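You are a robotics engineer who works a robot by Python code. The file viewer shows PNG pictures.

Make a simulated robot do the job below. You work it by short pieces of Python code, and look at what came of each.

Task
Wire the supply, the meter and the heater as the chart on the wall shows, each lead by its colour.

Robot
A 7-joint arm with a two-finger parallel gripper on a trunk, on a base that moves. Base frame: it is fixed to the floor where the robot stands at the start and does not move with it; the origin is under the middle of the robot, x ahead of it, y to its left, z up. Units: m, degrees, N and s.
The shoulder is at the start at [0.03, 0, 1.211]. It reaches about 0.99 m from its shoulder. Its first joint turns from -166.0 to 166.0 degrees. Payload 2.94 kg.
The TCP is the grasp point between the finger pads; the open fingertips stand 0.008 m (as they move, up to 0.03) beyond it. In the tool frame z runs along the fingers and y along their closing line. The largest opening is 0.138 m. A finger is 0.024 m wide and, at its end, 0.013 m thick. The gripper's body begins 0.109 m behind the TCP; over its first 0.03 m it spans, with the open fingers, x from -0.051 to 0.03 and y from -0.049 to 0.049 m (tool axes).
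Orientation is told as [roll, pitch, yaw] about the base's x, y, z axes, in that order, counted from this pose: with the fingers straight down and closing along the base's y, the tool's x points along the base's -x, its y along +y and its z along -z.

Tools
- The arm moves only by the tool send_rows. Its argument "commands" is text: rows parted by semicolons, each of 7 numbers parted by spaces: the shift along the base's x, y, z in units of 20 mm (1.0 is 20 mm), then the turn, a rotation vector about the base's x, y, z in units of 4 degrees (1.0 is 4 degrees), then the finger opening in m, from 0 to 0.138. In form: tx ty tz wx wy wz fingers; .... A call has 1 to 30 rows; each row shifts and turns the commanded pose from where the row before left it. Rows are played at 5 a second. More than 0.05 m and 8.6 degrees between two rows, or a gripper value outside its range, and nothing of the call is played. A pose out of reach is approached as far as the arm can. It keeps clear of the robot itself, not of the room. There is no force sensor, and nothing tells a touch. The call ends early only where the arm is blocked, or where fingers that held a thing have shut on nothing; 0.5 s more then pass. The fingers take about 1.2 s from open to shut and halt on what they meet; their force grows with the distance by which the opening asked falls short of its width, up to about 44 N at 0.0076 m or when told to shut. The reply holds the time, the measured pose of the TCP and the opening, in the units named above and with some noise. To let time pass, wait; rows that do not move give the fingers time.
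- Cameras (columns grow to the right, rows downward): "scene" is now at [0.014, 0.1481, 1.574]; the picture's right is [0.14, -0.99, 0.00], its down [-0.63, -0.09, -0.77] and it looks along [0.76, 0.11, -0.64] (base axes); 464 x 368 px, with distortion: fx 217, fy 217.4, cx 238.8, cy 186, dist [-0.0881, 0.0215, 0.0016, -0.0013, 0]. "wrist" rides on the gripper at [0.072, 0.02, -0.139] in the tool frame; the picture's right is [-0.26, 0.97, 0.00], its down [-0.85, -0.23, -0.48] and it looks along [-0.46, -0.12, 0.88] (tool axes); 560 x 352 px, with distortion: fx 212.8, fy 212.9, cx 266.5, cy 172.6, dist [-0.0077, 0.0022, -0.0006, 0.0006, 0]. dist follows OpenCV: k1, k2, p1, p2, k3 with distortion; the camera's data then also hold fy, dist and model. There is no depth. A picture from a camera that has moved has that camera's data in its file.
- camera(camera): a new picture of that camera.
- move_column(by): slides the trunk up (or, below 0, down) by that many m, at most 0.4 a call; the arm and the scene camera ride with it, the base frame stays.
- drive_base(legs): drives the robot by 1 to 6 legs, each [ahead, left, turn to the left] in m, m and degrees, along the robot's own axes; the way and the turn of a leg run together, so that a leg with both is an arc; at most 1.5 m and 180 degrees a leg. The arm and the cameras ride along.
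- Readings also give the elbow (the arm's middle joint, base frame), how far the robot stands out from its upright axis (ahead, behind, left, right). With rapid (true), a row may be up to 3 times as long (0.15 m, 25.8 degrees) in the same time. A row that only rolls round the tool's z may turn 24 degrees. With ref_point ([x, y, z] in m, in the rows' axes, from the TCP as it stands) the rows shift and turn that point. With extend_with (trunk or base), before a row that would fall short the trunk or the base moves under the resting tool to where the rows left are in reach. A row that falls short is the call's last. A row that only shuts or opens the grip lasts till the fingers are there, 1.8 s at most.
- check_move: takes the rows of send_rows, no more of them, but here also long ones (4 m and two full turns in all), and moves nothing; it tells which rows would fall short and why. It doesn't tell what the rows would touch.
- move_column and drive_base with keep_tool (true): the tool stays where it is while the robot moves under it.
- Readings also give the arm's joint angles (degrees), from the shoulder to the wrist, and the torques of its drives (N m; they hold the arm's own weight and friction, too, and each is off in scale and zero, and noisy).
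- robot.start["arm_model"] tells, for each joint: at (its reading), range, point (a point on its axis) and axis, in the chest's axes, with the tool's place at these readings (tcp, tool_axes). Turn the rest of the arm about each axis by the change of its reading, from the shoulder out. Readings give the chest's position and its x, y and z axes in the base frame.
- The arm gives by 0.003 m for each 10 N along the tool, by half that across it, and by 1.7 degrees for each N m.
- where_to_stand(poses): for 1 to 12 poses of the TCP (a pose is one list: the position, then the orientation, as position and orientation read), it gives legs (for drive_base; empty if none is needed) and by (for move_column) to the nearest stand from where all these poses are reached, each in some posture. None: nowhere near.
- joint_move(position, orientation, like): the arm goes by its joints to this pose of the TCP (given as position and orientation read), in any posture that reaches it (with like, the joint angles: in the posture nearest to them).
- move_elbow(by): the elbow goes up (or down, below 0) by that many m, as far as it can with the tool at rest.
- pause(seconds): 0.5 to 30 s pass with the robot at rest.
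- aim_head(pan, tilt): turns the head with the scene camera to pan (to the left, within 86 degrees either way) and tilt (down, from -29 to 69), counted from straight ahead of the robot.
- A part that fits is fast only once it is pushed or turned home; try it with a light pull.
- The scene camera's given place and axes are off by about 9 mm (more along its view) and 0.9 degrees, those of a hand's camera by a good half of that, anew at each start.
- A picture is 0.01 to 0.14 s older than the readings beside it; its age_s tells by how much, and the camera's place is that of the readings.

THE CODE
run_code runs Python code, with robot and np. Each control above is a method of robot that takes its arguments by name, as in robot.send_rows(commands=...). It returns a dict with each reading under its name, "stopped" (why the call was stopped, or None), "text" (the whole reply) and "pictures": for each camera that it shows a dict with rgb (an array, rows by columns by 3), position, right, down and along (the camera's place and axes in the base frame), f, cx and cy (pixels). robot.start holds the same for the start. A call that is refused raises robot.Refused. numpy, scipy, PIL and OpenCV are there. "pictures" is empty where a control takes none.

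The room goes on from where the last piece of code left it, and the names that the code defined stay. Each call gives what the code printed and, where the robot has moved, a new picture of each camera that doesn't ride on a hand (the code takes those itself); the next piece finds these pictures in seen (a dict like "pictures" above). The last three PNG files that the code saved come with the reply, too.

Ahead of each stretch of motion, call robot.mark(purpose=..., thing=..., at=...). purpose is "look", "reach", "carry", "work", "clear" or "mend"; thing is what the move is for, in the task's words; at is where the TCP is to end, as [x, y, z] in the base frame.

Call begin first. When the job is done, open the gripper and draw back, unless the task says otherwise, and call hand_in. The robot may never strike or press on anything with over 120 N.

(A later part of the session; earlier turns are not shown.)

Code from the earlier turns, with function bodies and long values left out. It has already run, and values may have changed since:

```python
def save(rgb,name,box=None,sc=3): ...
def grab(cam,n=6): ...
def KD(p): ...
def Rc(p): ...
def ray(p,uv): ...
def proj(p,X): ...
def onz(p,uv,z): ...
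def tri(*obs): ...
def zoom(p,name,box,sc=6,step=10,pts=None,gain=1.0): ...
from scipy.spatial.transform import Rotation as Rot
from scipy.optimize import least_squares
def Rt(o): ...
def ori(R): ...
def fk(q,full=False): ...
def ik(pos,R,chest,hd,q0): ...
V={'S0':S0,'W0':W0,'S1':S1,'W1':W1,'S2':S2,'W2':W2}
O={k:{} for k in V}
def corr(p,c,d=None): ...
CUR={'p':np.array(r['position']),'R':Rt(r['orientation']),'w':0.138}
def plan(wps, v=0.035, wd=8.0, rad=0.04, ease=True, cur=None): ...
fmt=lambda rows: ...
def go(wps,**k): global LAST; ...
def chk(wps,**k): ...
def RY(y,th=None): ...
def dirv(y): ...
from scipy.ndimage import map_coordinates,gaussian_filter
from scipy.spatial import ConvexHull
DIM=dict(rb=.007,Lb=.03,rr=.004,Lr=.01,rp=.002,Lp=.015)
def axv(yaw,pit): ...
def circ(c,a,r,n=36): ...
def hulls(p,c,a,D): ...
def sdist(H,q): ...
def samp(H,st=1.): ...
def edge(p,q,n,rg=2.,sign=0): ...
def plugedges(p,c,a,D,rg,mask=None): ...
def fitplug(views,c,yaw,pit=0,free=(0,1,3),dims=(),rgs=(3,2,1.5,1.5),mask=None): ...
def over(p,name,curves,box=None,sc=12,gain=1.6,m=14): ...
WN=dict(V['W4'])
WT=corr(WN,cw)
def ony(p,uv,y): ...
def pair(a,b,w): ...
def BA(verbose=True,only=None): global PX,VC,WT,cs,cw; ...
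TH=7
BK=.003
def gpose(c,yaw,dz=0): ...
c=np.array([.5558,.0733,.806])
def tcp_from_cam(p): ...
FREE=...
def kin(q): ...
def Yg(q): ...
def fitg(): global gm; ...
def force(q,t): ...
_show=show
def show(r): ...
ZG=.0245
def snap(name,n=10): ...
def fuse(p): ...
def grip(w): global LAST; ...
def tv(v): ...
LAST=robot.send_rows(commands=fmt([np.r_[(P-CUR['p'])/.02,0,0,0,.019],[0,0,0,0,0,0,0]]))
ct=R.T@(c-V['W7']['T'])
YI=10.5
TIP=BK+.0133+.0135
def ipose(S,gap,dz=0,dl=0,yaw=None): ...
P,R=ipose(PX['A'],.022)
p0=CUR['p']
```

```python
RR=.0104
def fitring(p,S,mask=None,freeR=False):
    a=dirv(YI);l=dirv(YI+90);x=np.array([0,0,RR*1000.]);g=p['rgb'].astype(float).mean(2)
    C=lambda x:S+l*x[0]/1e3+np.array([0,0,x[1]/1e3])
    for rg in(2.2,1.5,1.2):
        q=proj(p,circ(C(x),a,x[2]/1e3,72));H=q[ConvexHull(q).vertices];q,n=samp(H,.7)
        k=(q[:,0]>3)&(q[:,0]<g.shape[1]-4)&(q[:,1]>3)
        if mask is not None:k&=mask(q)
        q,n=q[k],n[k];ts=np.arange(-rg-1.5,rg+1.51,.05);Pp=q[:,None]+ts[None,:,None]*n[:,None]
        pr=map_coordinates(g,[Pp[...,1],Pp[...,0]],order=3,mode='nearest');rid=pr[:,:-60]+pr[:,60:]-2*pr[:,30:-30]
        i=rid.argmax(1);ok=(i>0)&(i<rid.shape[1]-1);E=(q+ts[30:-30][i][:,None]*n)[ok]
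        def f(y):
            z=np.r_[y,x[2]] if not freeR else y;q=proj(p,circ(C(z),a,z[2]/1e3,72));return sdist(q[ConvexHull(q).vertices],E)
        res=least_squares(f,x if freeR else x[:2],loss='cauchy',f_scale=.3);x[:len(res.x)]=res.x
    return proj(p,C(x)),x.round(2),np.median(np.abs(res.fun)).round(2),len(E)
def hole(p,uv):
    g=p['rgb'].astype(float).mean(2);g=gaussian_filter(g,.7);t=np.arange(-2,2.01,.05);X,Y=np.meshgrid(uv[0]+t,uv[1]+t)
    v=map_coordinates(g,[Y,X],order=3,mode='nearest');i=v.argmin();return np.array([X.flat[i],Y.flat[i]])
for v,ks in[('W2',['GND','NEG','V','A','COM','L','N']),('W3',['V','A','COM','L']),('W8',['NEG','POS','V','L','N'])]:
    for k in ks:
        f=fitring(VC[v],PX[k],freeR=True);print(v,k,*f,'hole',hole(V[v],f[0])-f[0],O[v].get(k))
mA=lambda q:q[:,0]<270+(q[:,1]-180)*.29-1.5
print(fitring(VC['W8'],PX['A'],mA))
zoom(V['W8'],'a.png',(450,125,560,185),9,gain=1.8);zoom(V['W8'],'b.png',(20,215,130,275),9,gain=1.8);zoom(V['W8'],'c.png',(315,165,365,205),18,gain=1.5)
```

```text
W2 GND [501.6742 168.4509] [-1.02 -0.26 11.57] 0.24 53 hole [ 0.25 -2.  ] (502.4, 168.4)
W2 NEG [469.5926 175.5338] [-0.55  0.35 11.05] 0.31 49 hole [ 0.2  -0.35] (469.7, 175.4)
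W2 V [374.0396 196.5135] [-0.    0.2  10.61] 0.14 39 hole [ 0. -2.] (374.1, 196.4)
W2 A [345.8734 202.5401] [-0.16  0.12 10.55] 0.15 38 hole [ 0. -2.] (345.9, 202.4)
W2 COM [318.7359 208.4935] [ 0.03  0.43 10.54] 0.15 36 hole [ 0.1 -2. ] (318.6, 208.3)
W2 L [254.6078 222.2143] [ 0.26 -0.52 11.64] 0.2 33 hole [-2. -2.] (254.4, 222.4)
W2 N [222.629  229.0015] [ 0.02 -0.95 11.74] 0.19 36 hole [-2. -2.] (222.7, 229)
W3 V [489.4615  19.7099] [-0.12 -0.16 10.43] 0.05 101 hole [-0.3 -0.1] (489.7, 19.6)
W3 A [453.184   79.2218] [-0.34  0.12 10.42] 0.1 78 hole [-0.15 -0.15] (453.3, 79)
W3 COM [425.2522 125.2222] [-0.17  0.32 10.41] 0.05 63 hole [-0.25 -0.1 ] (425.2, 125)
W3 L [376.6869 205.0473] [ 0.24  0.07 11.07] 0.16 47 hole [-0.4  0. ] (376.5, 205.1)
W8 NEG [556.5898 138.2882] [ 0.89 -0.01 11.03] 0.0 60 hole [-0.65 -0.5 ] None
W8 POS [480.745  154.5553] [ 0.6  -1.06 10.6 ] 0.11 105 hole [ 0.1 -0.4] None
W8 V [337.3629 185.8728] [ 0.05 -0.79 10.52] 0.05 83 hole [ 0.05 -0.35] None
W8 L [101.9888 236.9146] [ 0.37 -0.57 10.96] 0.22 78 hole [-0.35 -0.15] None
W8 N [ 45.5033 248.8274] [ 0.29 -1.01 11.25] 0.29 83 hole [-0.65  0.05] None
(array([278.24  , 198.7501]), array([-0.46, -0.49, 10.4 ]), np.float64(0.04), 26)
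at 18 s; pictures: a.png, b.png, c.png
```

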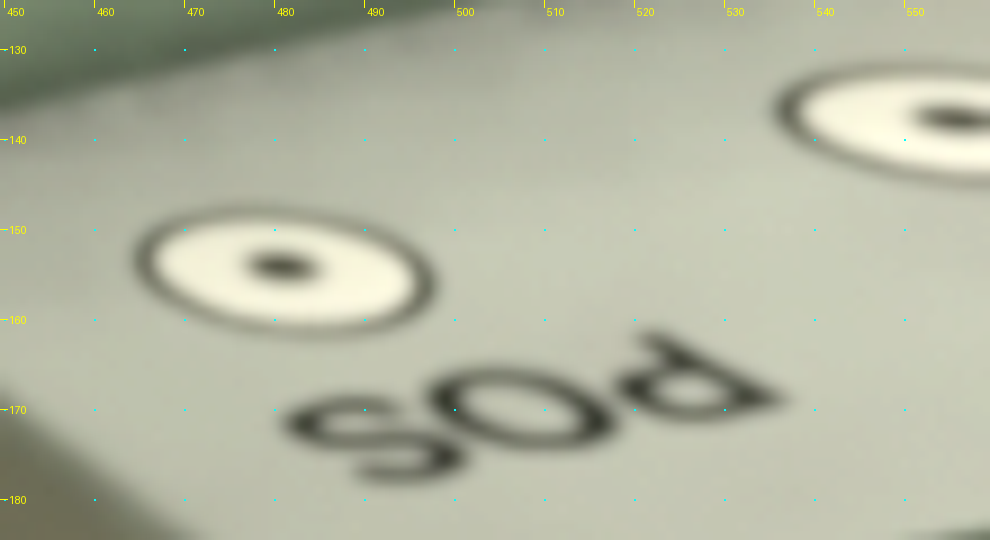

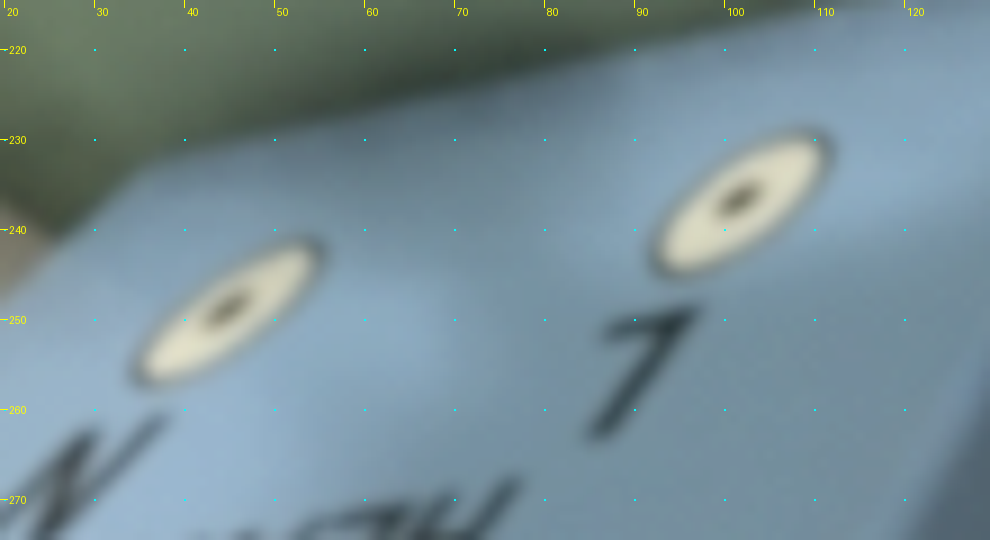

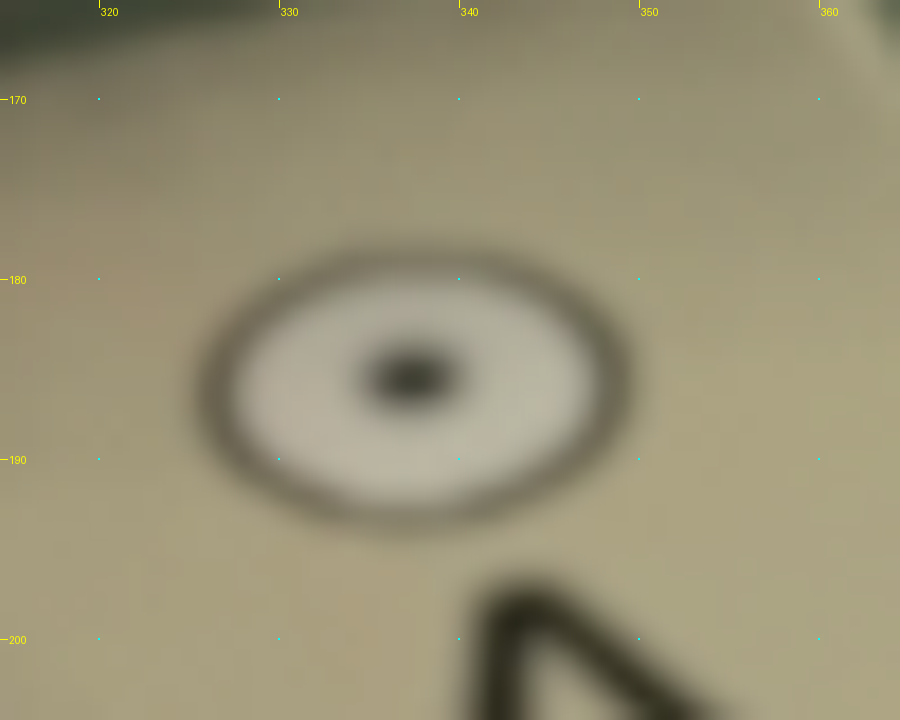

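```python
for v,ks in[('W3',['V','A','COM','L']),('W8',['NEG','POS','V','L','N'])]:
    for k in ks:
        f=fitring(VC[v],PX[k],freeR=True);O[v][k]=tuple(hole(V[v],f[0]))
O['W8']['A']=tuple(fitring(VC['W8'],PX['A'],mA)[0]+[0,-.3])
O['W2'].update(GND=(502.1,168.3),NEG=(469.7,175.3))
O['W6']=dict(r1=(264.3,159.2),r2=(308.7,149.3));O['W5']=dict(r1=(264.2,159.3),r2=(308.6,149.4),y1=(516,151.6))
BA()
for v in('W7','W8'):
    p=dict(VC[v]);Rtool=Rc(p)@Rc(WT).T;T=p['position']-Rtool@WT['position']
    cc=T+Rtool@np.array([0,0,ZG])+BK*Rtool@np.array([-np.cos(np.radians(TH)),0,np.sin(np.radians(TH))]);a=Rtool@np.array([-np.cos(np.radians(TH)),0,np.sin(np.radians(TH))])
    over(p,'a.png' if v=='W7' else 'b.png',hulls(p,cc,a,DIM)[:3],m=20,gain=2.2);print(v,T,ori(Rtool),cc,a)
tip=cc+a*(.0133+.0135);e=PX['A']-tip;print('along,left,up',e@dirv(YI),e@dirv(YI+90),e[2])
d=PX['GND']-PX['N'];print(np.degrees(np.arctan2(-d[0],d[1])));d=PX['V']-PX['COM'];print(np.degrees(np.arctan2(-d[0],d[1])),np.linalg.norm(d))
```

```text
cw [ 0.0026  0.0016 -0.0098  0.0027 -0.0054 -0.0002] sd [0.0004 0.0005 0.0006 0.0019 0.0019 0.0023] 
cs [ 0.0106 -0.0052 -0.0143 -0.0004  0.0011 -0.0063] cam in tool [ 0.0749  0.0231 -0.1487] [-0.024   0.1602 -0.7832 -0.7196 -0.3128  0.3368  0.3165  0.5177]
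S0 rms 0.22 max 0.49 b1 [-0.001   0.      0.0015 -0.0008 -0.0008 -0.0004]
W0 rms 0.25 max 0.56 b1 [-0.0003 -0.0002 -0.0003  0.0004 -0.0001  0.0002]
S1 rms 0.25 max 0.59 y2 [ 0.0001 -0.0001 -0.0001  0.0008 -0.0007 -0.0002]
W1 rms 0.36 max 0.69 b1 [ 0.     -0.0001 -0.0003  0.      0.001  -0.0013]
S2 rms 0.23 max 0.75 r2 [ 0.0001  0.     -0.0002 -0.0005  0.0012  0.0005]
W2 rms 0.26 max 0.46 r1 [-0.0001  0.0001  0.0001 -0.0003 -0.0006  0.0005]
W3 rms 0.24 max 0.46 r2 [-0.      0.0001 -0.0001  0.0005  0.0003  0.0007]
W4 rms 0.24 max 0.37 r1 [-0.0001  0.      0.0003 -0.0007 -0.     -0.0003]
W5 rms 0.17 max 0.26 r1 [ 0.0002 -0.0001 -0.0001 -0.0002 -0.0004  0.0002]
W6 rms 0.19 max 0.26 r1 [-0.     -0.0002  0.0001 -0.0003  0.0001  0.0002]
W8 rms 0.08 max 0.13 A [ 0.      0.0002 -0.0001 -0.0003 -0.0001 -0.0001]
A [0.7707 0.1702 0.836 ] [0.0009 0.0006 0.0012]
COM [0.7815 0.1108 0.836 ] [0.0009 0.0006 0.0012]
GND [0.7145 0.4769 0.8362] [0.0012 0.0011 0.0012]
L [ 0.8087 -0.0376  0.8363] [0.0009 0.0007 0.0011]
N [ 0.823  -0.1163  0.8363] [0.001  0.0008 0.0011]
NEG [0.7251 0.4176 0.8362] [0.0011 0.001  0.0011]
POS [0.7362 0.3582 0.8361] [0.001  0.0009 0.0011]
V [0.7598 0.2295 0.836 ] [0.001  0.0007 0.0012]
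b1 [0.6241 0.4789 0.8057] [0.0013 0.0013 0.0012]
b2 [0.6653 0.4789 0.8057] [0.0014 0.0014 0.0012]
chartA [0.8698 0.1876 1.1029] [0.0021 0.0013 0.0014]
chartBL [0.8273 0.4366 0.9663] [0.0019 0.0015 0.0014]
chartPOS [0.8465 0.2973 1.105 ] [0.002  0.0014 0.0013]
r1 [0.5558 0.0744 0.8054] [0.0005 0.0004 0.001 ]
r2 [0.5834 0.0455 0.8055] [0.0004 0.0005 0.001 ]
tabFL [0.4148 0.495  0.7903] [0.0016 0.0033 0.0033]
y1 [ 0.6736 -0.1232  0.8055] [0.0007 0.0009 0.001 ]
y2 [ 0.7112 -0.1278  0.8054] [0.0009 0.0009 0.0011]
W7 [0.5594 0.0781 0.8314] [  -0.0431   -6.6887 -135.1968] [0.5552 0.074  0.807 ] [-0.7096 -0.7046 -0.0054]
W8 [0.7173 0.1599 0.8613] [-0.0438 -6.9912 10.6575] [0.7232 0.1609 0.837 ] [ 0.9828  0.1848 -0.0002]
along,left,up 0.02159107658400494 0.0003504684226124812 -0.0009586517924949911
10.368095552322115
10.358145487032898 0.12072899767279811
at 18 s; pictures: a.png, b.png
```

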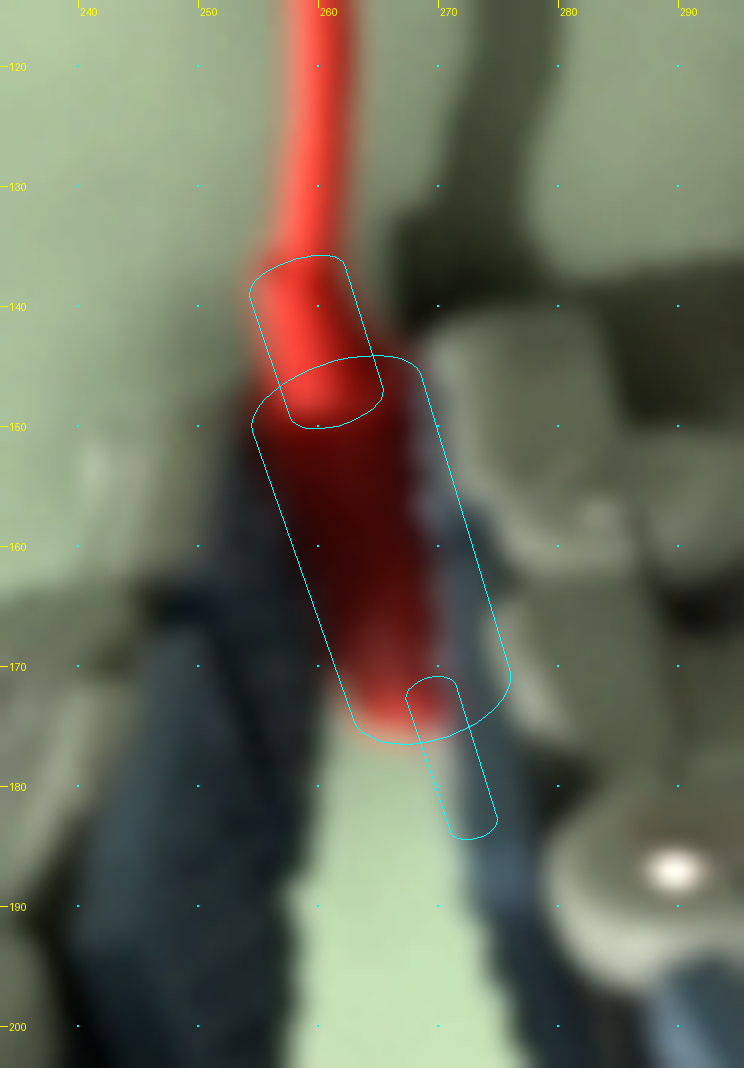

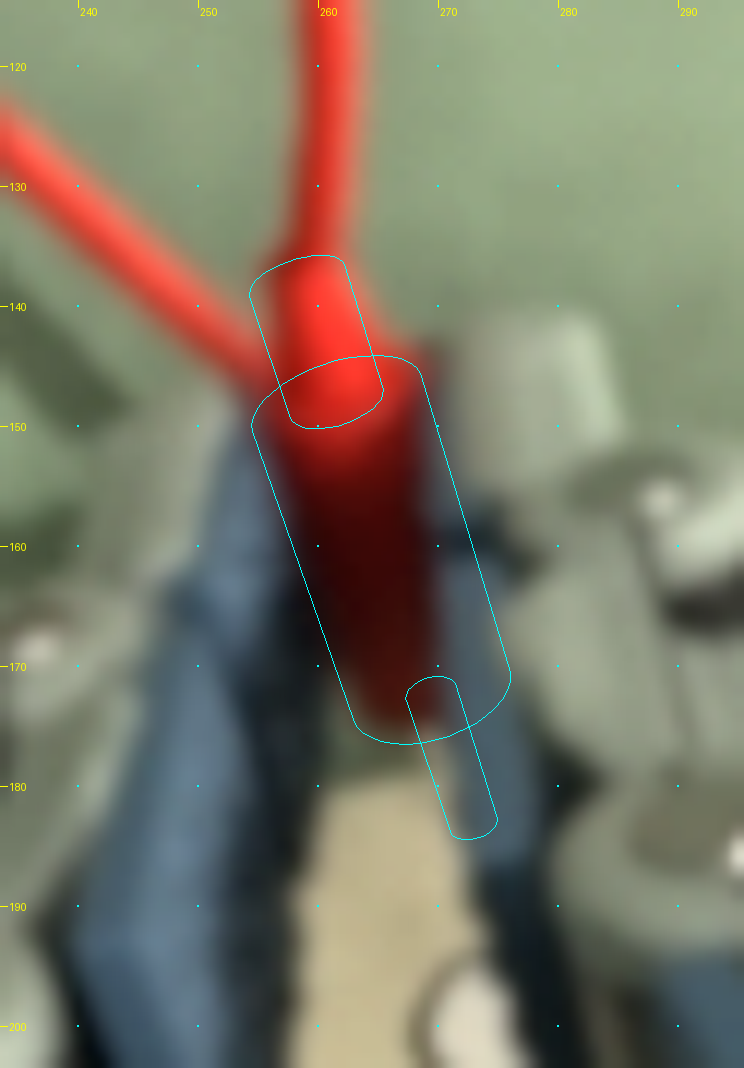

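```python
YI=10.4;U=dirv(YI);Lf=dirv(YI+90)
FREE.append((LAST['joint angles'],LAST['joint torques']));fitg()
def show(r):
    _show(r);a,b=fk(np.array(r['joint angles']));C=np.array(r['chest axes']).T;F,e=force(r['joint angles'],r['joint torques']);F=C@F;d=(np.array(r['position'])-CUR['p'])*1000
    print('  fk',C@a+r['chest position'],'F(u,l,z)',np.round([F@U,F@Lf,F[2]],1),'lag(u,l,z)',np.round([d@U,d@Lf,d[2]],1),e)
robot.mark(purpose='work',thing='red plug into meter A',at=list(ipose(PX['A'],-.0135)[0]))
P1=CUR['p']+.0003*Lf+[0,0,-.0004]
go([(P1+.016*U,RY(YI),0),(P1+.027*U,RY(YI),0)],v=.007);snap('W9')
for k in('V','POS','L'):print(k,fitring(VC['W9'],PX[k],freeR=True))
zoom(V['W9'],'a.png',(215,110,355,220),8,gain=2.2,pts=proj(VC['W9'],[PX[k] for k in('V','A','COM')]))
```

```text
t 19.5 pos [0.7379, 0.165, 0.8624] ori [-0.1, -6.5, 10.4] w 0.0127 stopped None 
  q [-10.5, 41.2, -19.8, 87.2, 18.1, 48.2, -16.0] tau [-1.56, -23.47, -1.42, -15.87, 0.62, -3.44, 0.04] elbow [0.4034, 0.1699, 1.3099] 
  cmd [0.7438 0.1654 0.8603] [-0.  -7.  10.4] err mm [-5.9 -0.4  2.1]
  fk [0.7382 0.1643 0.8628] F(u,l,z) [-14.1  -1.    5.6] lag(u,l,z) [-5.9  0.7  2.1] [-1.56  1.38  1.59 -6.09  0.59 -3.29  0.04]
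V (array([334.6392, 168.4321]), array([ 0.08,  0.38, 10.42]), np.float64(0.05), 84)
POS (array([486.4575, 133.2889]), array([-0.19,  0.49, 10.55]), np.float64(0.11), 110)
L (array([ 89.9645, 224.8122]), array([ 0.99,  0.03, 11.04]), np.float64(0.22), 80)
at 20 s; pictures: scene, a.png
```

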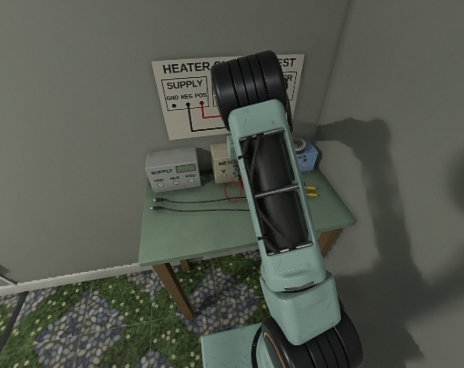

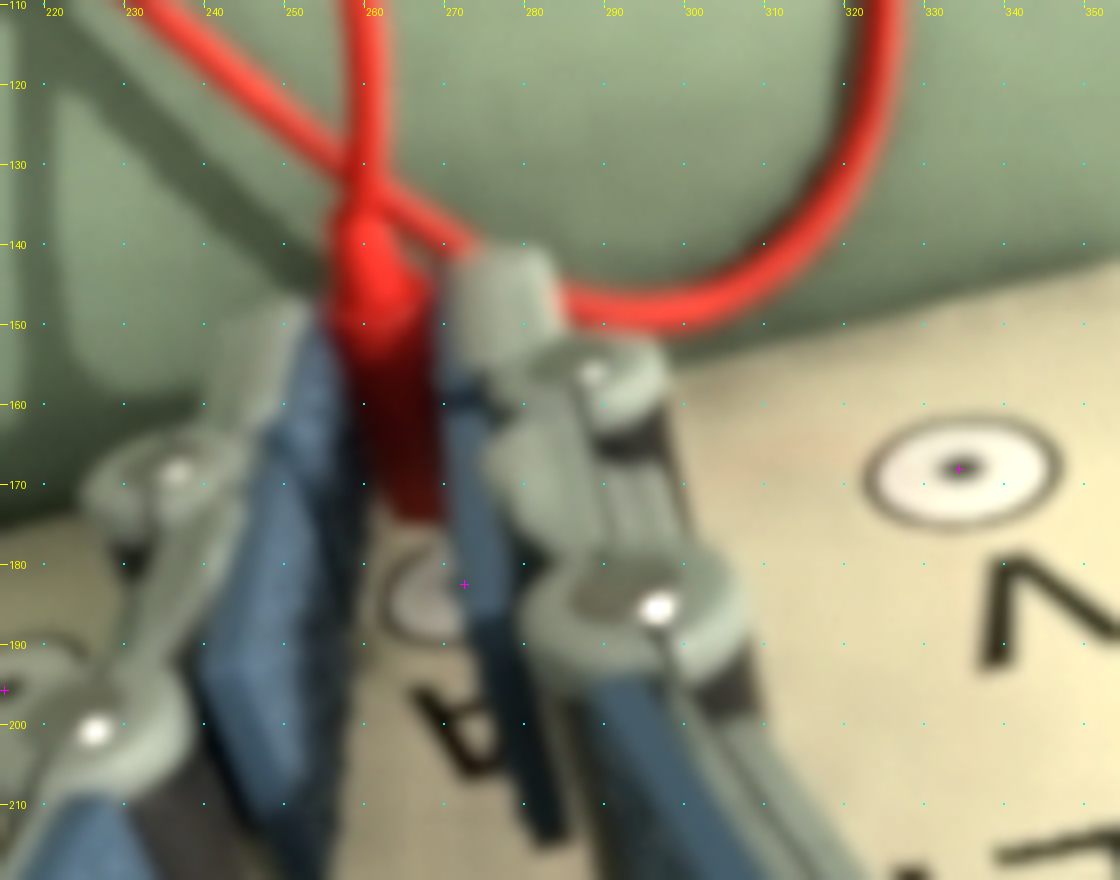

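```python
go([(CUR['p']+.0007*Lf+[0,0,.0024],RY(YI),0)]);snap('W10')
for k in('V',):print(k,fitring(VC['W10'],PX[k],freeR=True))
zoom(V['W10'],'a.png',(245,125,305,205),13,gain=2.5,pts=proj(VC['W10'],[PX[k] for k in('V','A','COM')]))
zoom(V['W6'],'b.png',(245,125,305,205),13,gain=2)
```

```text
t 20.1 pos [0.7404, 0.1644, 0.8634] ori [-0.1, -6.6, 10.4] w 0.0127 stopped None 
  q [-10.6, 41.3, -19.9, 86.7, 18.1, 48.5, -15.8] tau [-2.16, -25.77, -1.39, -14.1, 0.5, -1.63, -0.01] elbow [0.4055, 0.1714, 1.3087] 
  cmd [0.7437 0.1661 0.8627] [-0.  -7.  10.4] err mm [-3.3 -1.7  0.7]
  fk [0.7413 0.1667 0.8643] F(u,l,z) [-6.6 -2.1 -0.3] lag(u,l,z) [-3.6 -1.   0.7] [-2.16 -0.85  1.64 -4.28  0.47 -1.48 -0.01]
V (array([333.5974, 165.0292]), array([-1.02, -0.16, 10.46]), np.float64(0.09), 83)
at 20 s; pictures: scene, a.png, b.png
```

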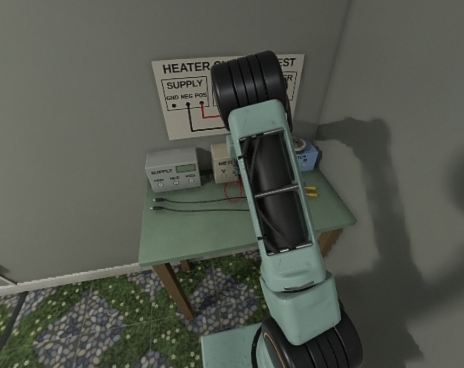

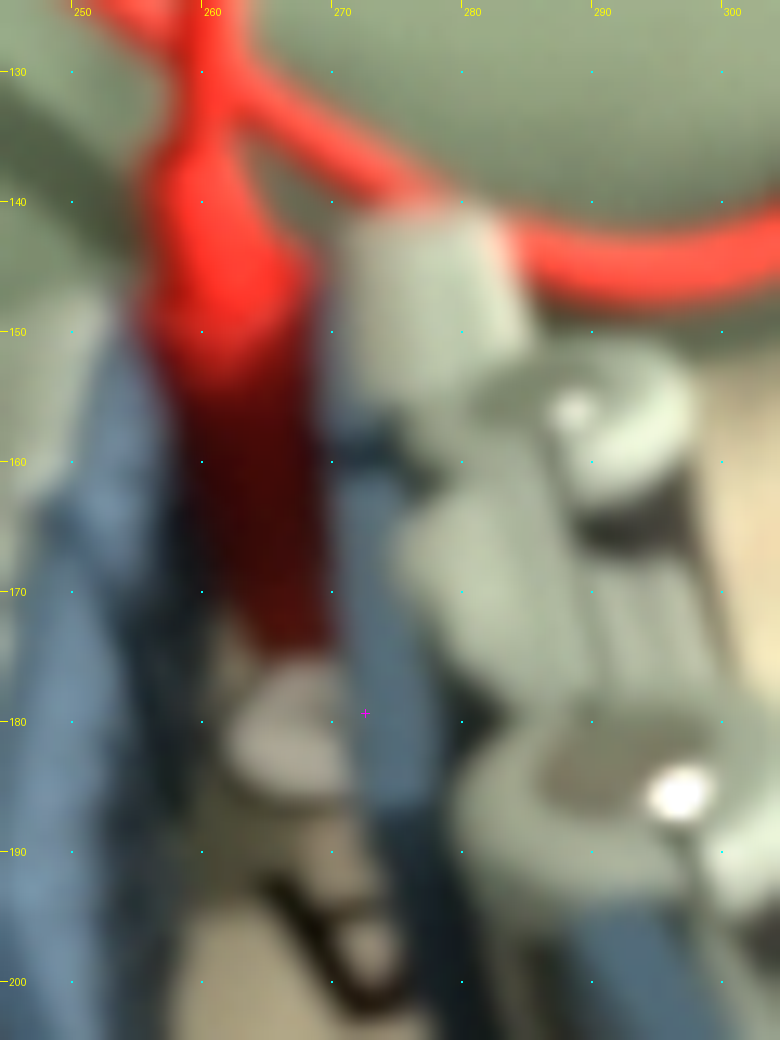

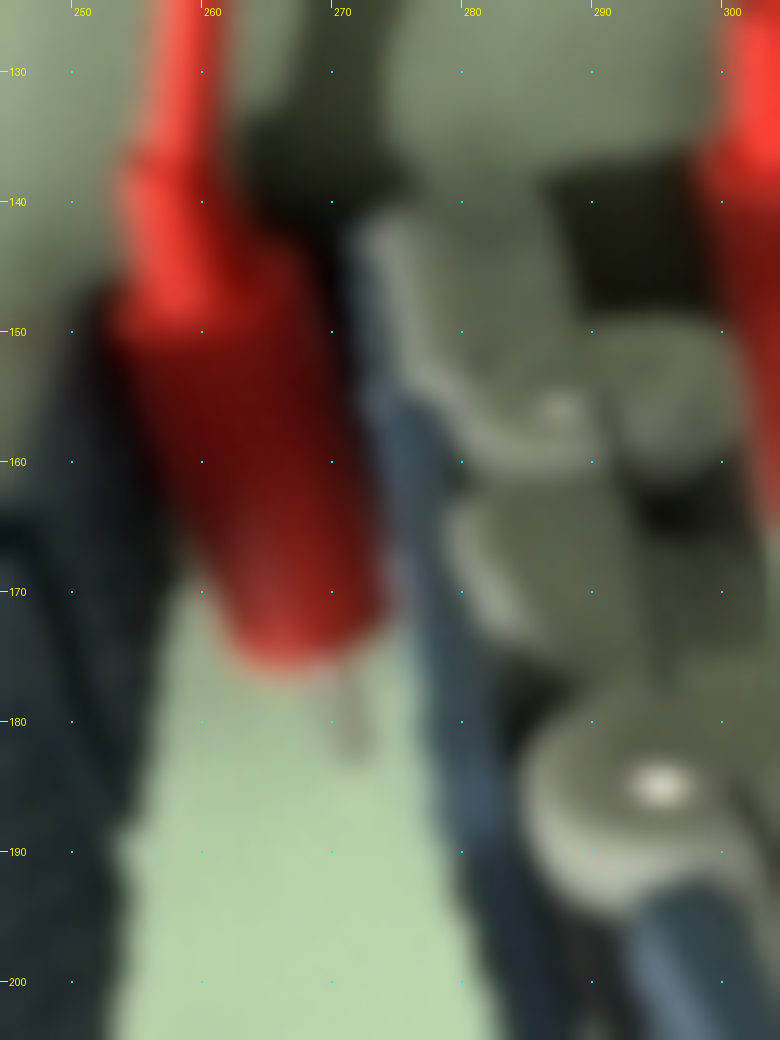

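```python
go([(CUR['p']+.012*U-.0002*Lf,RY(YI),0)],v=.006,ease=False);snap('W11')
for k in('V',):print(k,fitring(VC['W11'],PX[k],freeR=True))
print('u',(np.array(LAST['position'])-PX['A'])@U,(np.array(LAST['position'])-PX['A'])@Lf)
zoom(V['W11'],'a.png',(215,110,355,220),8,gain=2.5,pts=proj(VC['W11'],[PX[k] for k in('V','A','COM')]))
```

```text
t 21.0 pos [0.7512, 0.1679, 0.8641] ori [-0.1, -6.2, 10.4] w 0.0127 stopped None 
  q [-10.1, 43.0, -19.8, 83.4, 18.0, 50.5, -15.5] tau [-1.36, -26.59, -1.16, -16.03, 0.72, -4.23, -0.03] elbow [0.4125, 0.1736, 1.2998] 
  cmd [0.7556 0.168  0.8627] [-0.  -7.  10.4] err mm [-4.4 -0.1  1.4]
  fk [0.751  0.1669 0.8651] F(u,l,z) [-16.2  -0.8   3.8] lag(u,l,z) [-4.3  0.7  1.4] [-1.36 -1.05  1.93 -6.08  0.69 -4.09 -0.03]
V (array([332.7808, 156.4638]), array([ 0.15,  1.23, 10.37]), np.float64(0.05), 84)
u -0.019559114372148894 0.0012760149067536201
at 21 s; pictures: scene, a.png
```

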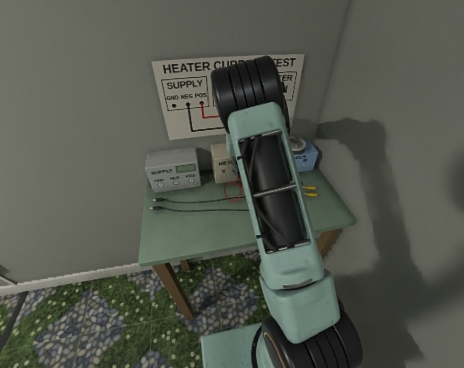

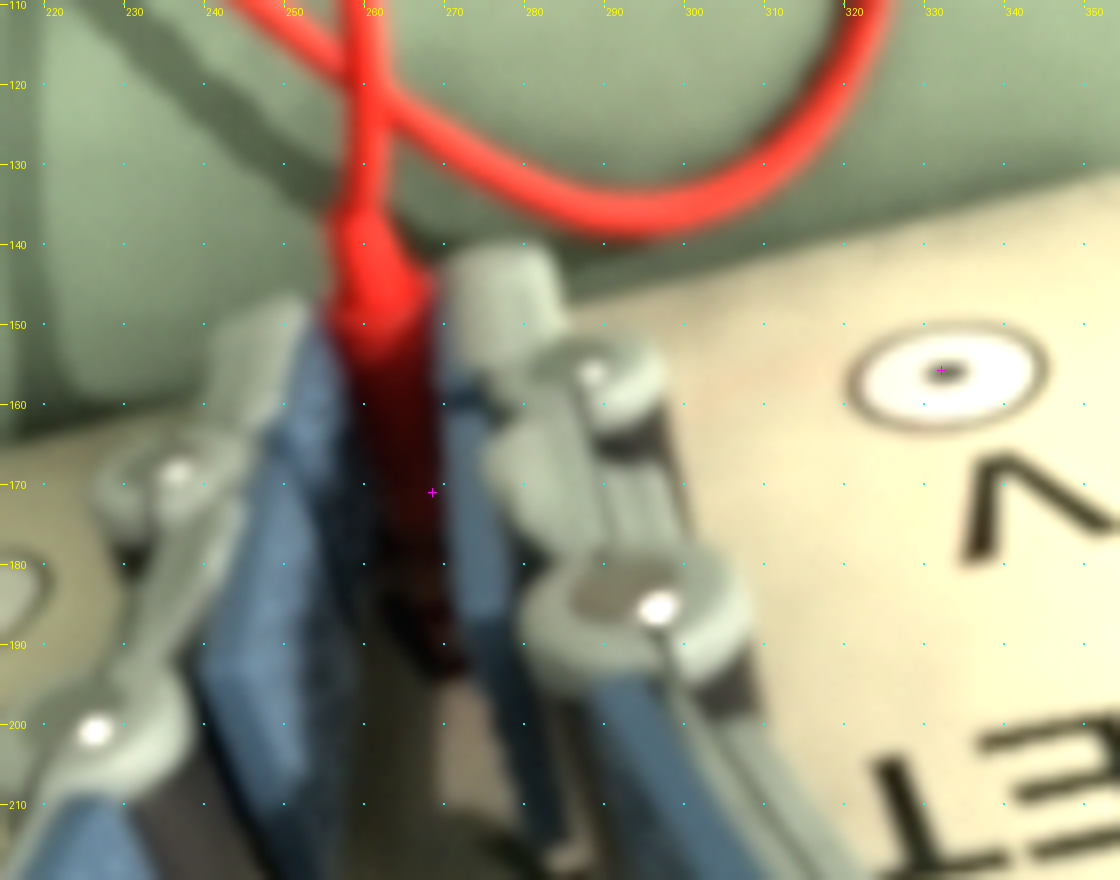

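```python
def rel(S): d=np.array(LAST['position'])-PX[S];print('   rel to',S,np.round([d@U*1e3,d@Lf*1e3,d[2]*1e3],1))
go([(CUR['p']+.0025*U,RY(YI),0)]);snap('W12',4);rel('A');print(fitring(VC['W12'],PX['V'],freeR=True))
go([(CUR['p']-.0078*U,RY(YI),0)]);snap('W13',4);rel('A');print(fitring(VC['W13'],PX['V'],freeR=True))
zoom(V['W13'],'a.png',(215,110,355,220),8,gain=2.5,pts=proj(VC['W13'],[PX[k] for k in('V','A','COM')]))
```

```text
t 21.4 pos [0.7513, 0.1679, 0.8642] ori [0.1, -5.9, 10.4] w 0.0127 stopped None 
  q [-10.0, 43.3, -19.7, 83.0, 18.0, 50.9, -15.4] tau [-1.0, -27.6, -1.88, -20.12, 0.87, -5.79, 0.06] elbow [0.415, 0.1739, 1.3001] 
  cmd [0.758  0.1685 0.8627] [-0.  -7.  10.4] err mm [-6.7 -0.6  1.5]
  fk [0.7507 0.1674 0.8642] F(u,l,z) [-22.4   0.    2.8] lag(u,l,z) [-6.7  0.6  1.5] [ -1.    -1.98   1.2  -10.17   0.84  -5.66   0.06]
   rel to A [-19.5   1.3  28.2]
(array([332.7792, 156.4545]), array([-0.19,  1.13, 10.38]), np.float64(0.05), 84)
t 22.0 pos [0.7509, 0.1678, 0.8639] ori [0.0, -6.8, 10.6] w 0.0127 stopped None 
  q [-10.2, 42.4, -19.6, 84.6, 18.1, 49.2, -15.7] tau [-1.79, -25.73, -1.28, -11.17, 0.48, -0.87, 0.0] elbow [0.4112, 0.1755, 1.3033] 
  cmd [0.7503 0.1671 0.8627] [-0.  -7.  10.4] err mm [0.6 0.7 1.2]
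  fk [0.7503 0.1672 0.8647] F(u,l,z) [-3.3 -2.3  0.8] lag(u,l,z) [0.7 0.6 1.2] [-1.79 -0.39  1.76 -1.25  0.45 -0.71  0.  ]
   rel to A [-19.9   1.2  27.9]
(array([332.8222, 156.4789]), array([ 0.5 ,  1.24, 10.38]), np.float64(0.05), 84)
at 22 s; pictures: scene, a.png
```

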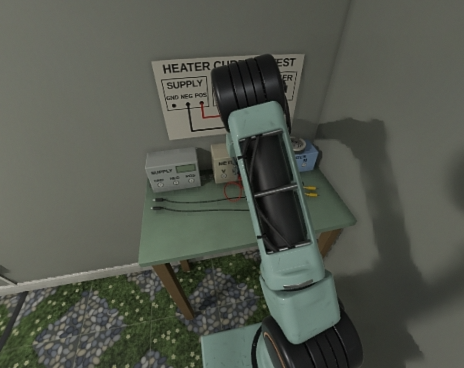

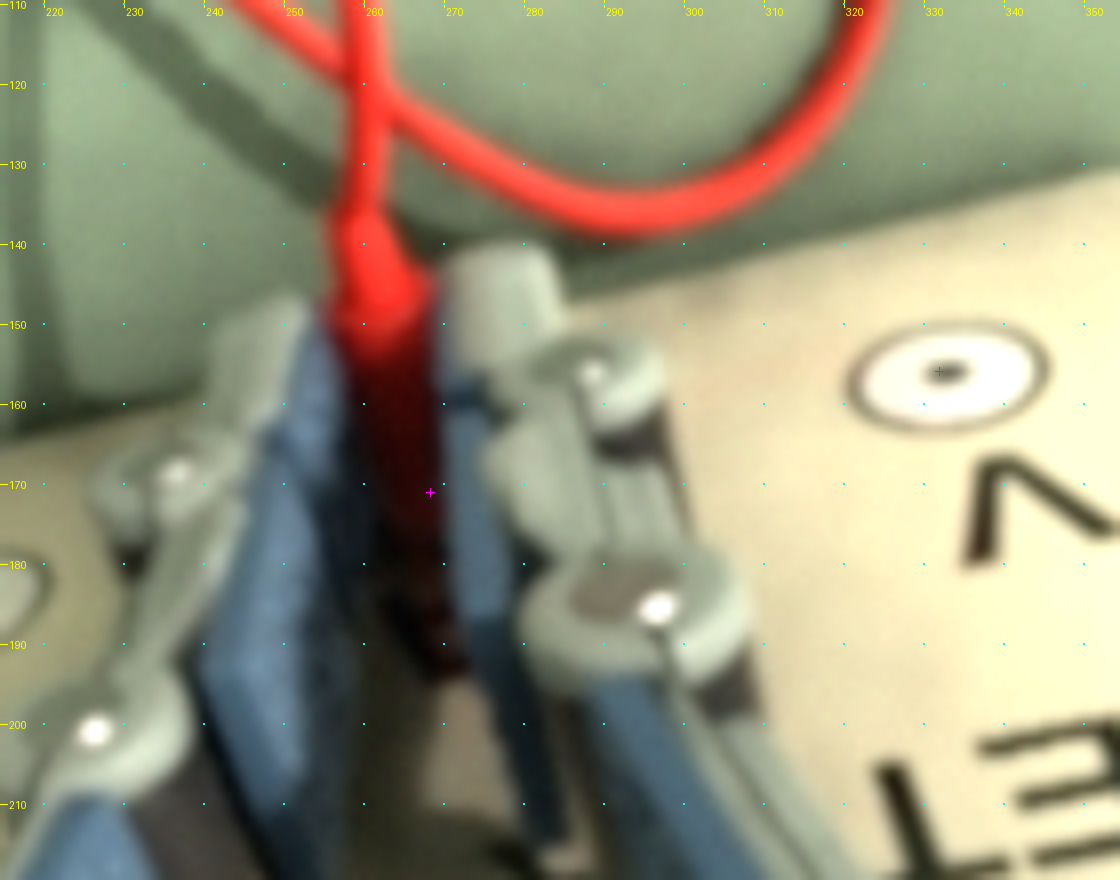

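```python
go([(CUR['p']-.002*U+[0,0,.0004],RY(YI),0)]);snap('W14',4);rel('A');print(fitring(VC['W14'],PX['V'],freeR=True))
save(V['W14']['rgb'],'a.png',None,2)
zoom(V['W8'],'b.png',(70,0,200,110),8,gain=2,pts=proj(VC['W8'],[PX['r2']-dirv(-135)*x for x in(.0133,.0233)]))
```

```text
t 22.6 pos [0.7507, 0.1678, 0.8637] ori [-0.1, -7.4, 10.5] w 0.0127 stopped None 
  q [-10.2, 42.0, -19.6, 85.3, 18.1, 48.4, -15.8] tau [-1.57, -24.93, -1.67, -8.8, 0.17, 0.86, 0.05] elbow [0.4077, 0.1754, 1.3071] 
  cmd [0.7484 0.1667 0.8631] [-0.  -7.  10.4] err mm [2.3 1.1 0.6]
  fk [0.7502 0.1659 0.8649] F(u,l,z) [ 3.4 -2.2 -0.6] lag(u,l,z) [2.5 0.7 0.6] [-1.57  0.29  1.35  1.1   0.14  1.03  0.05]
   rel to A [-20.1   1.3  27.7]
(array([332.8482, 156.5432]), array([-0.17,  1.65, 10.34]), np.float64(0.05), 85)
at 23 s; pictures: scene, a.png, b.png
```

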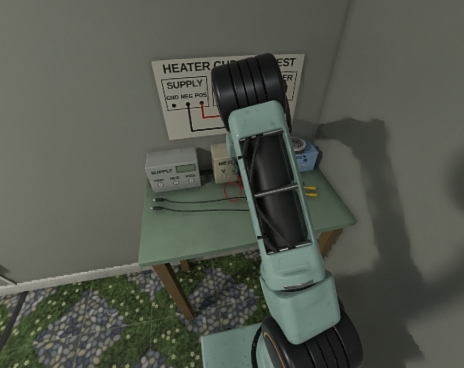

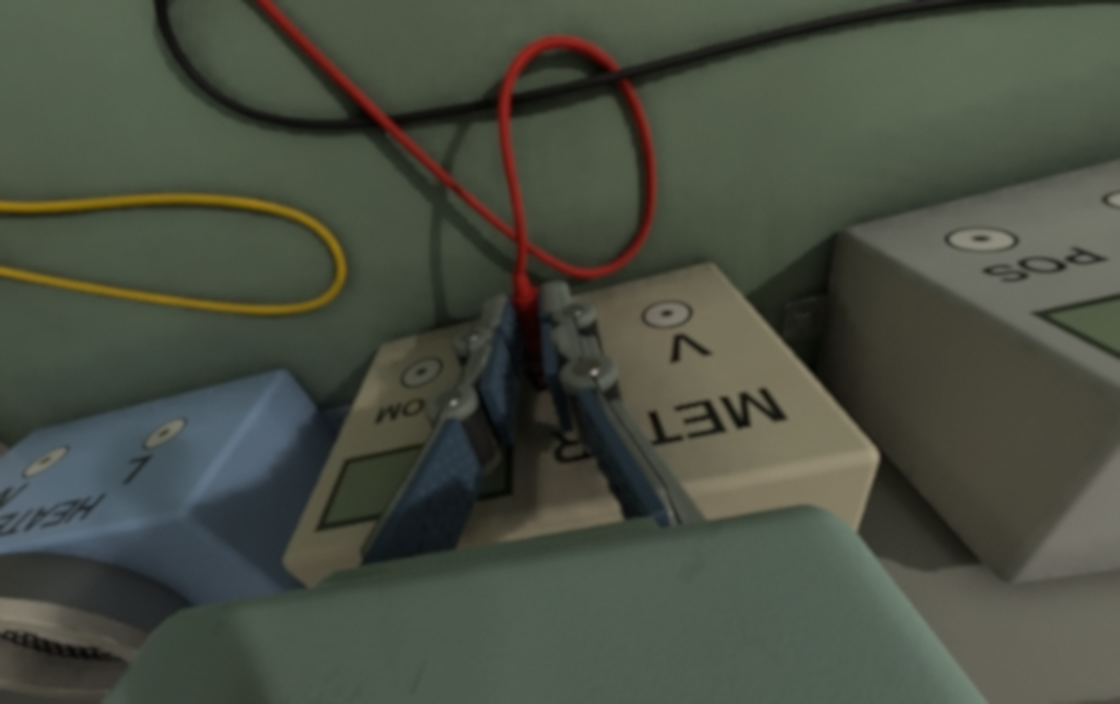

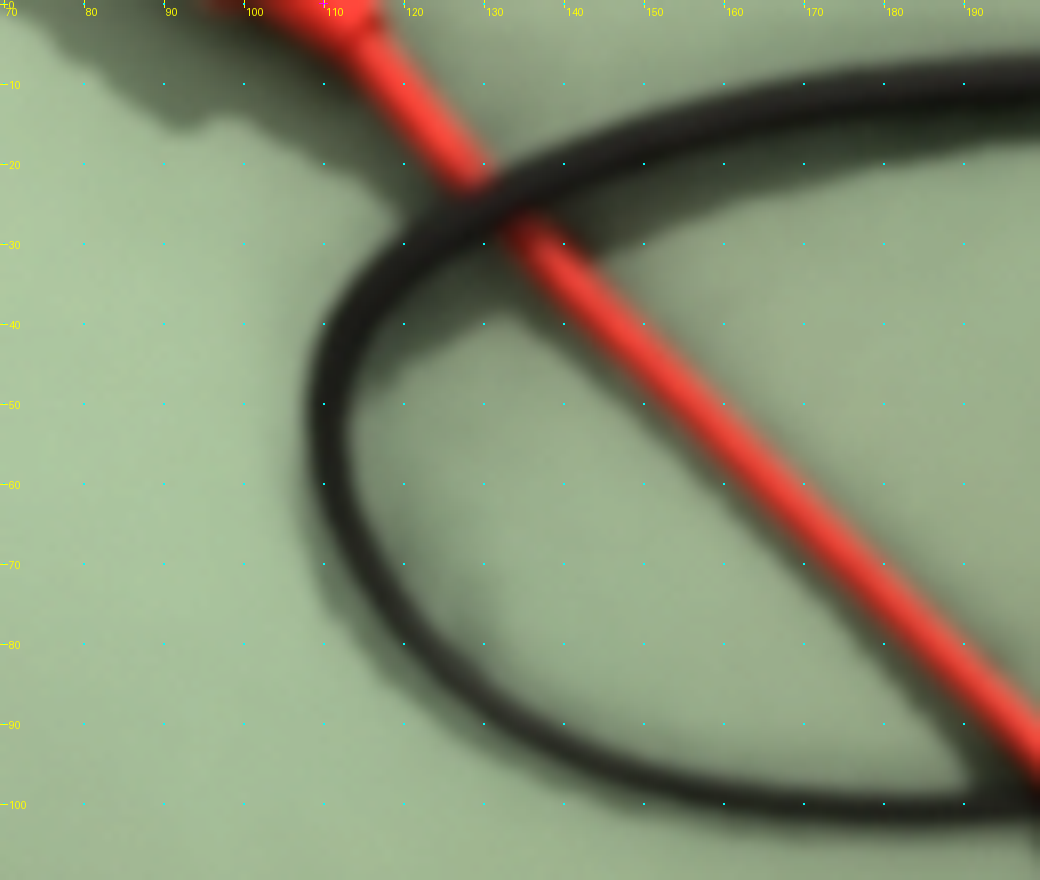

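```python
def release(thing,w=.028):
    global LAST
    robot.mark(purpose='clear',thing=thing,at=list(CUR['p']-.025*U+[0,0,.05]))
    LAST=robot.send_rows(commands='0 0 0 0 0 0 %.4f'%w);CUR['w']=w;print('w',LAST['width'])
release('red plug in meter A')
go([(CUR['p']-.004*U+[0,0,.025],RY(YI),.028),(CUR['p']-.035*U-.015*Lf+[0,0,.05],RY(-10),.028)],v=.025,rad=.015);snap('W15')
c=PX['r2'];P,R=gpose(c,-135.5)
robot.mark(purpose='reach',thing='red lead, second plug',at=list(P))
go([((CUR['p']+P)/2+[-.02,0,.03],RY(-65),.028),(P+[0,0,.04],R,.028)]);snap('W16')
save(V['W15']['rgb'],'a.png',None,2);save(V['W16']['rgb'],'b.png',None,2)
f=fitplug([VC['W16']],[c[0],c[1],.8056],-135.5,rgs=(5,3,2,1.5));print(f)
over(VC['W16'],'c.png',hulls(VC['W16'],f[0],axv(f[1],0),DIM)[:3],m=25,gain=2)
```

```text
w 0.0277
t 25.0 pos [0.7161, 0.1448, 0.9163] ori [0.2, -7.3, -9.8] w 0.0277 stopped None 
  q [-15.7, 34.0, -27.1, 91.8, 17.2, 51.1, 3.2] tau [-0.46, -21.56, -3.18, -11.0, 0.0, -0.18, 0.02] elbow [0.3705, 0.1777, 1.3403] 
  cmd [0.7167 0.1456 0.9131] [ -0.  -7. -10.] err mm [-0.6 -0.8  3.2]
  fk [0.7163 0.1437 0.9166] F(u,l,z) [-0.6 -0.3  0.7] lag(u,l,z) [-0.7 -0.7  3.2] [-0.46  0.96  0.32 -0.91  0.   -0.01  0.02]
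t 29.5 pos [0.5881, 0.0491, 0.8716] ori [-0.2, -7.0, -135.3] w 0.0277 stopped None 
  q [-32.9, 40.9, -59.8, 110.1, 35.2, 56.5, 101.8] tau [0.2, -17.68, -6.85, -7.48, -0.07, 0.0, -0.01] elbow [0.3612, 0.24, 1.3224] 
  cmd [0.5877 0.0497 0.8703] [   0.    -7.  -135.5] err mm [ 0.4 -0.6  1.3]
  fk [0.5882 0.0494 0.8732] F(u,l,z) [-0.3 -0.4 -0.1] lag(u,l,z) [ 0.3 -0.7  1.3] [ 0.2  -0.73  0.62 -0.07  0.07 -0.04 -0.01]
(array([0.5843, 0.0456, 0.8056]), np.float64(-136.65339796199243), np.float64(0.0), array([], dtype=float64), np.float64(0.34), 64)
at 30 s; pictures: scene, a.png, b.png, c.png
```

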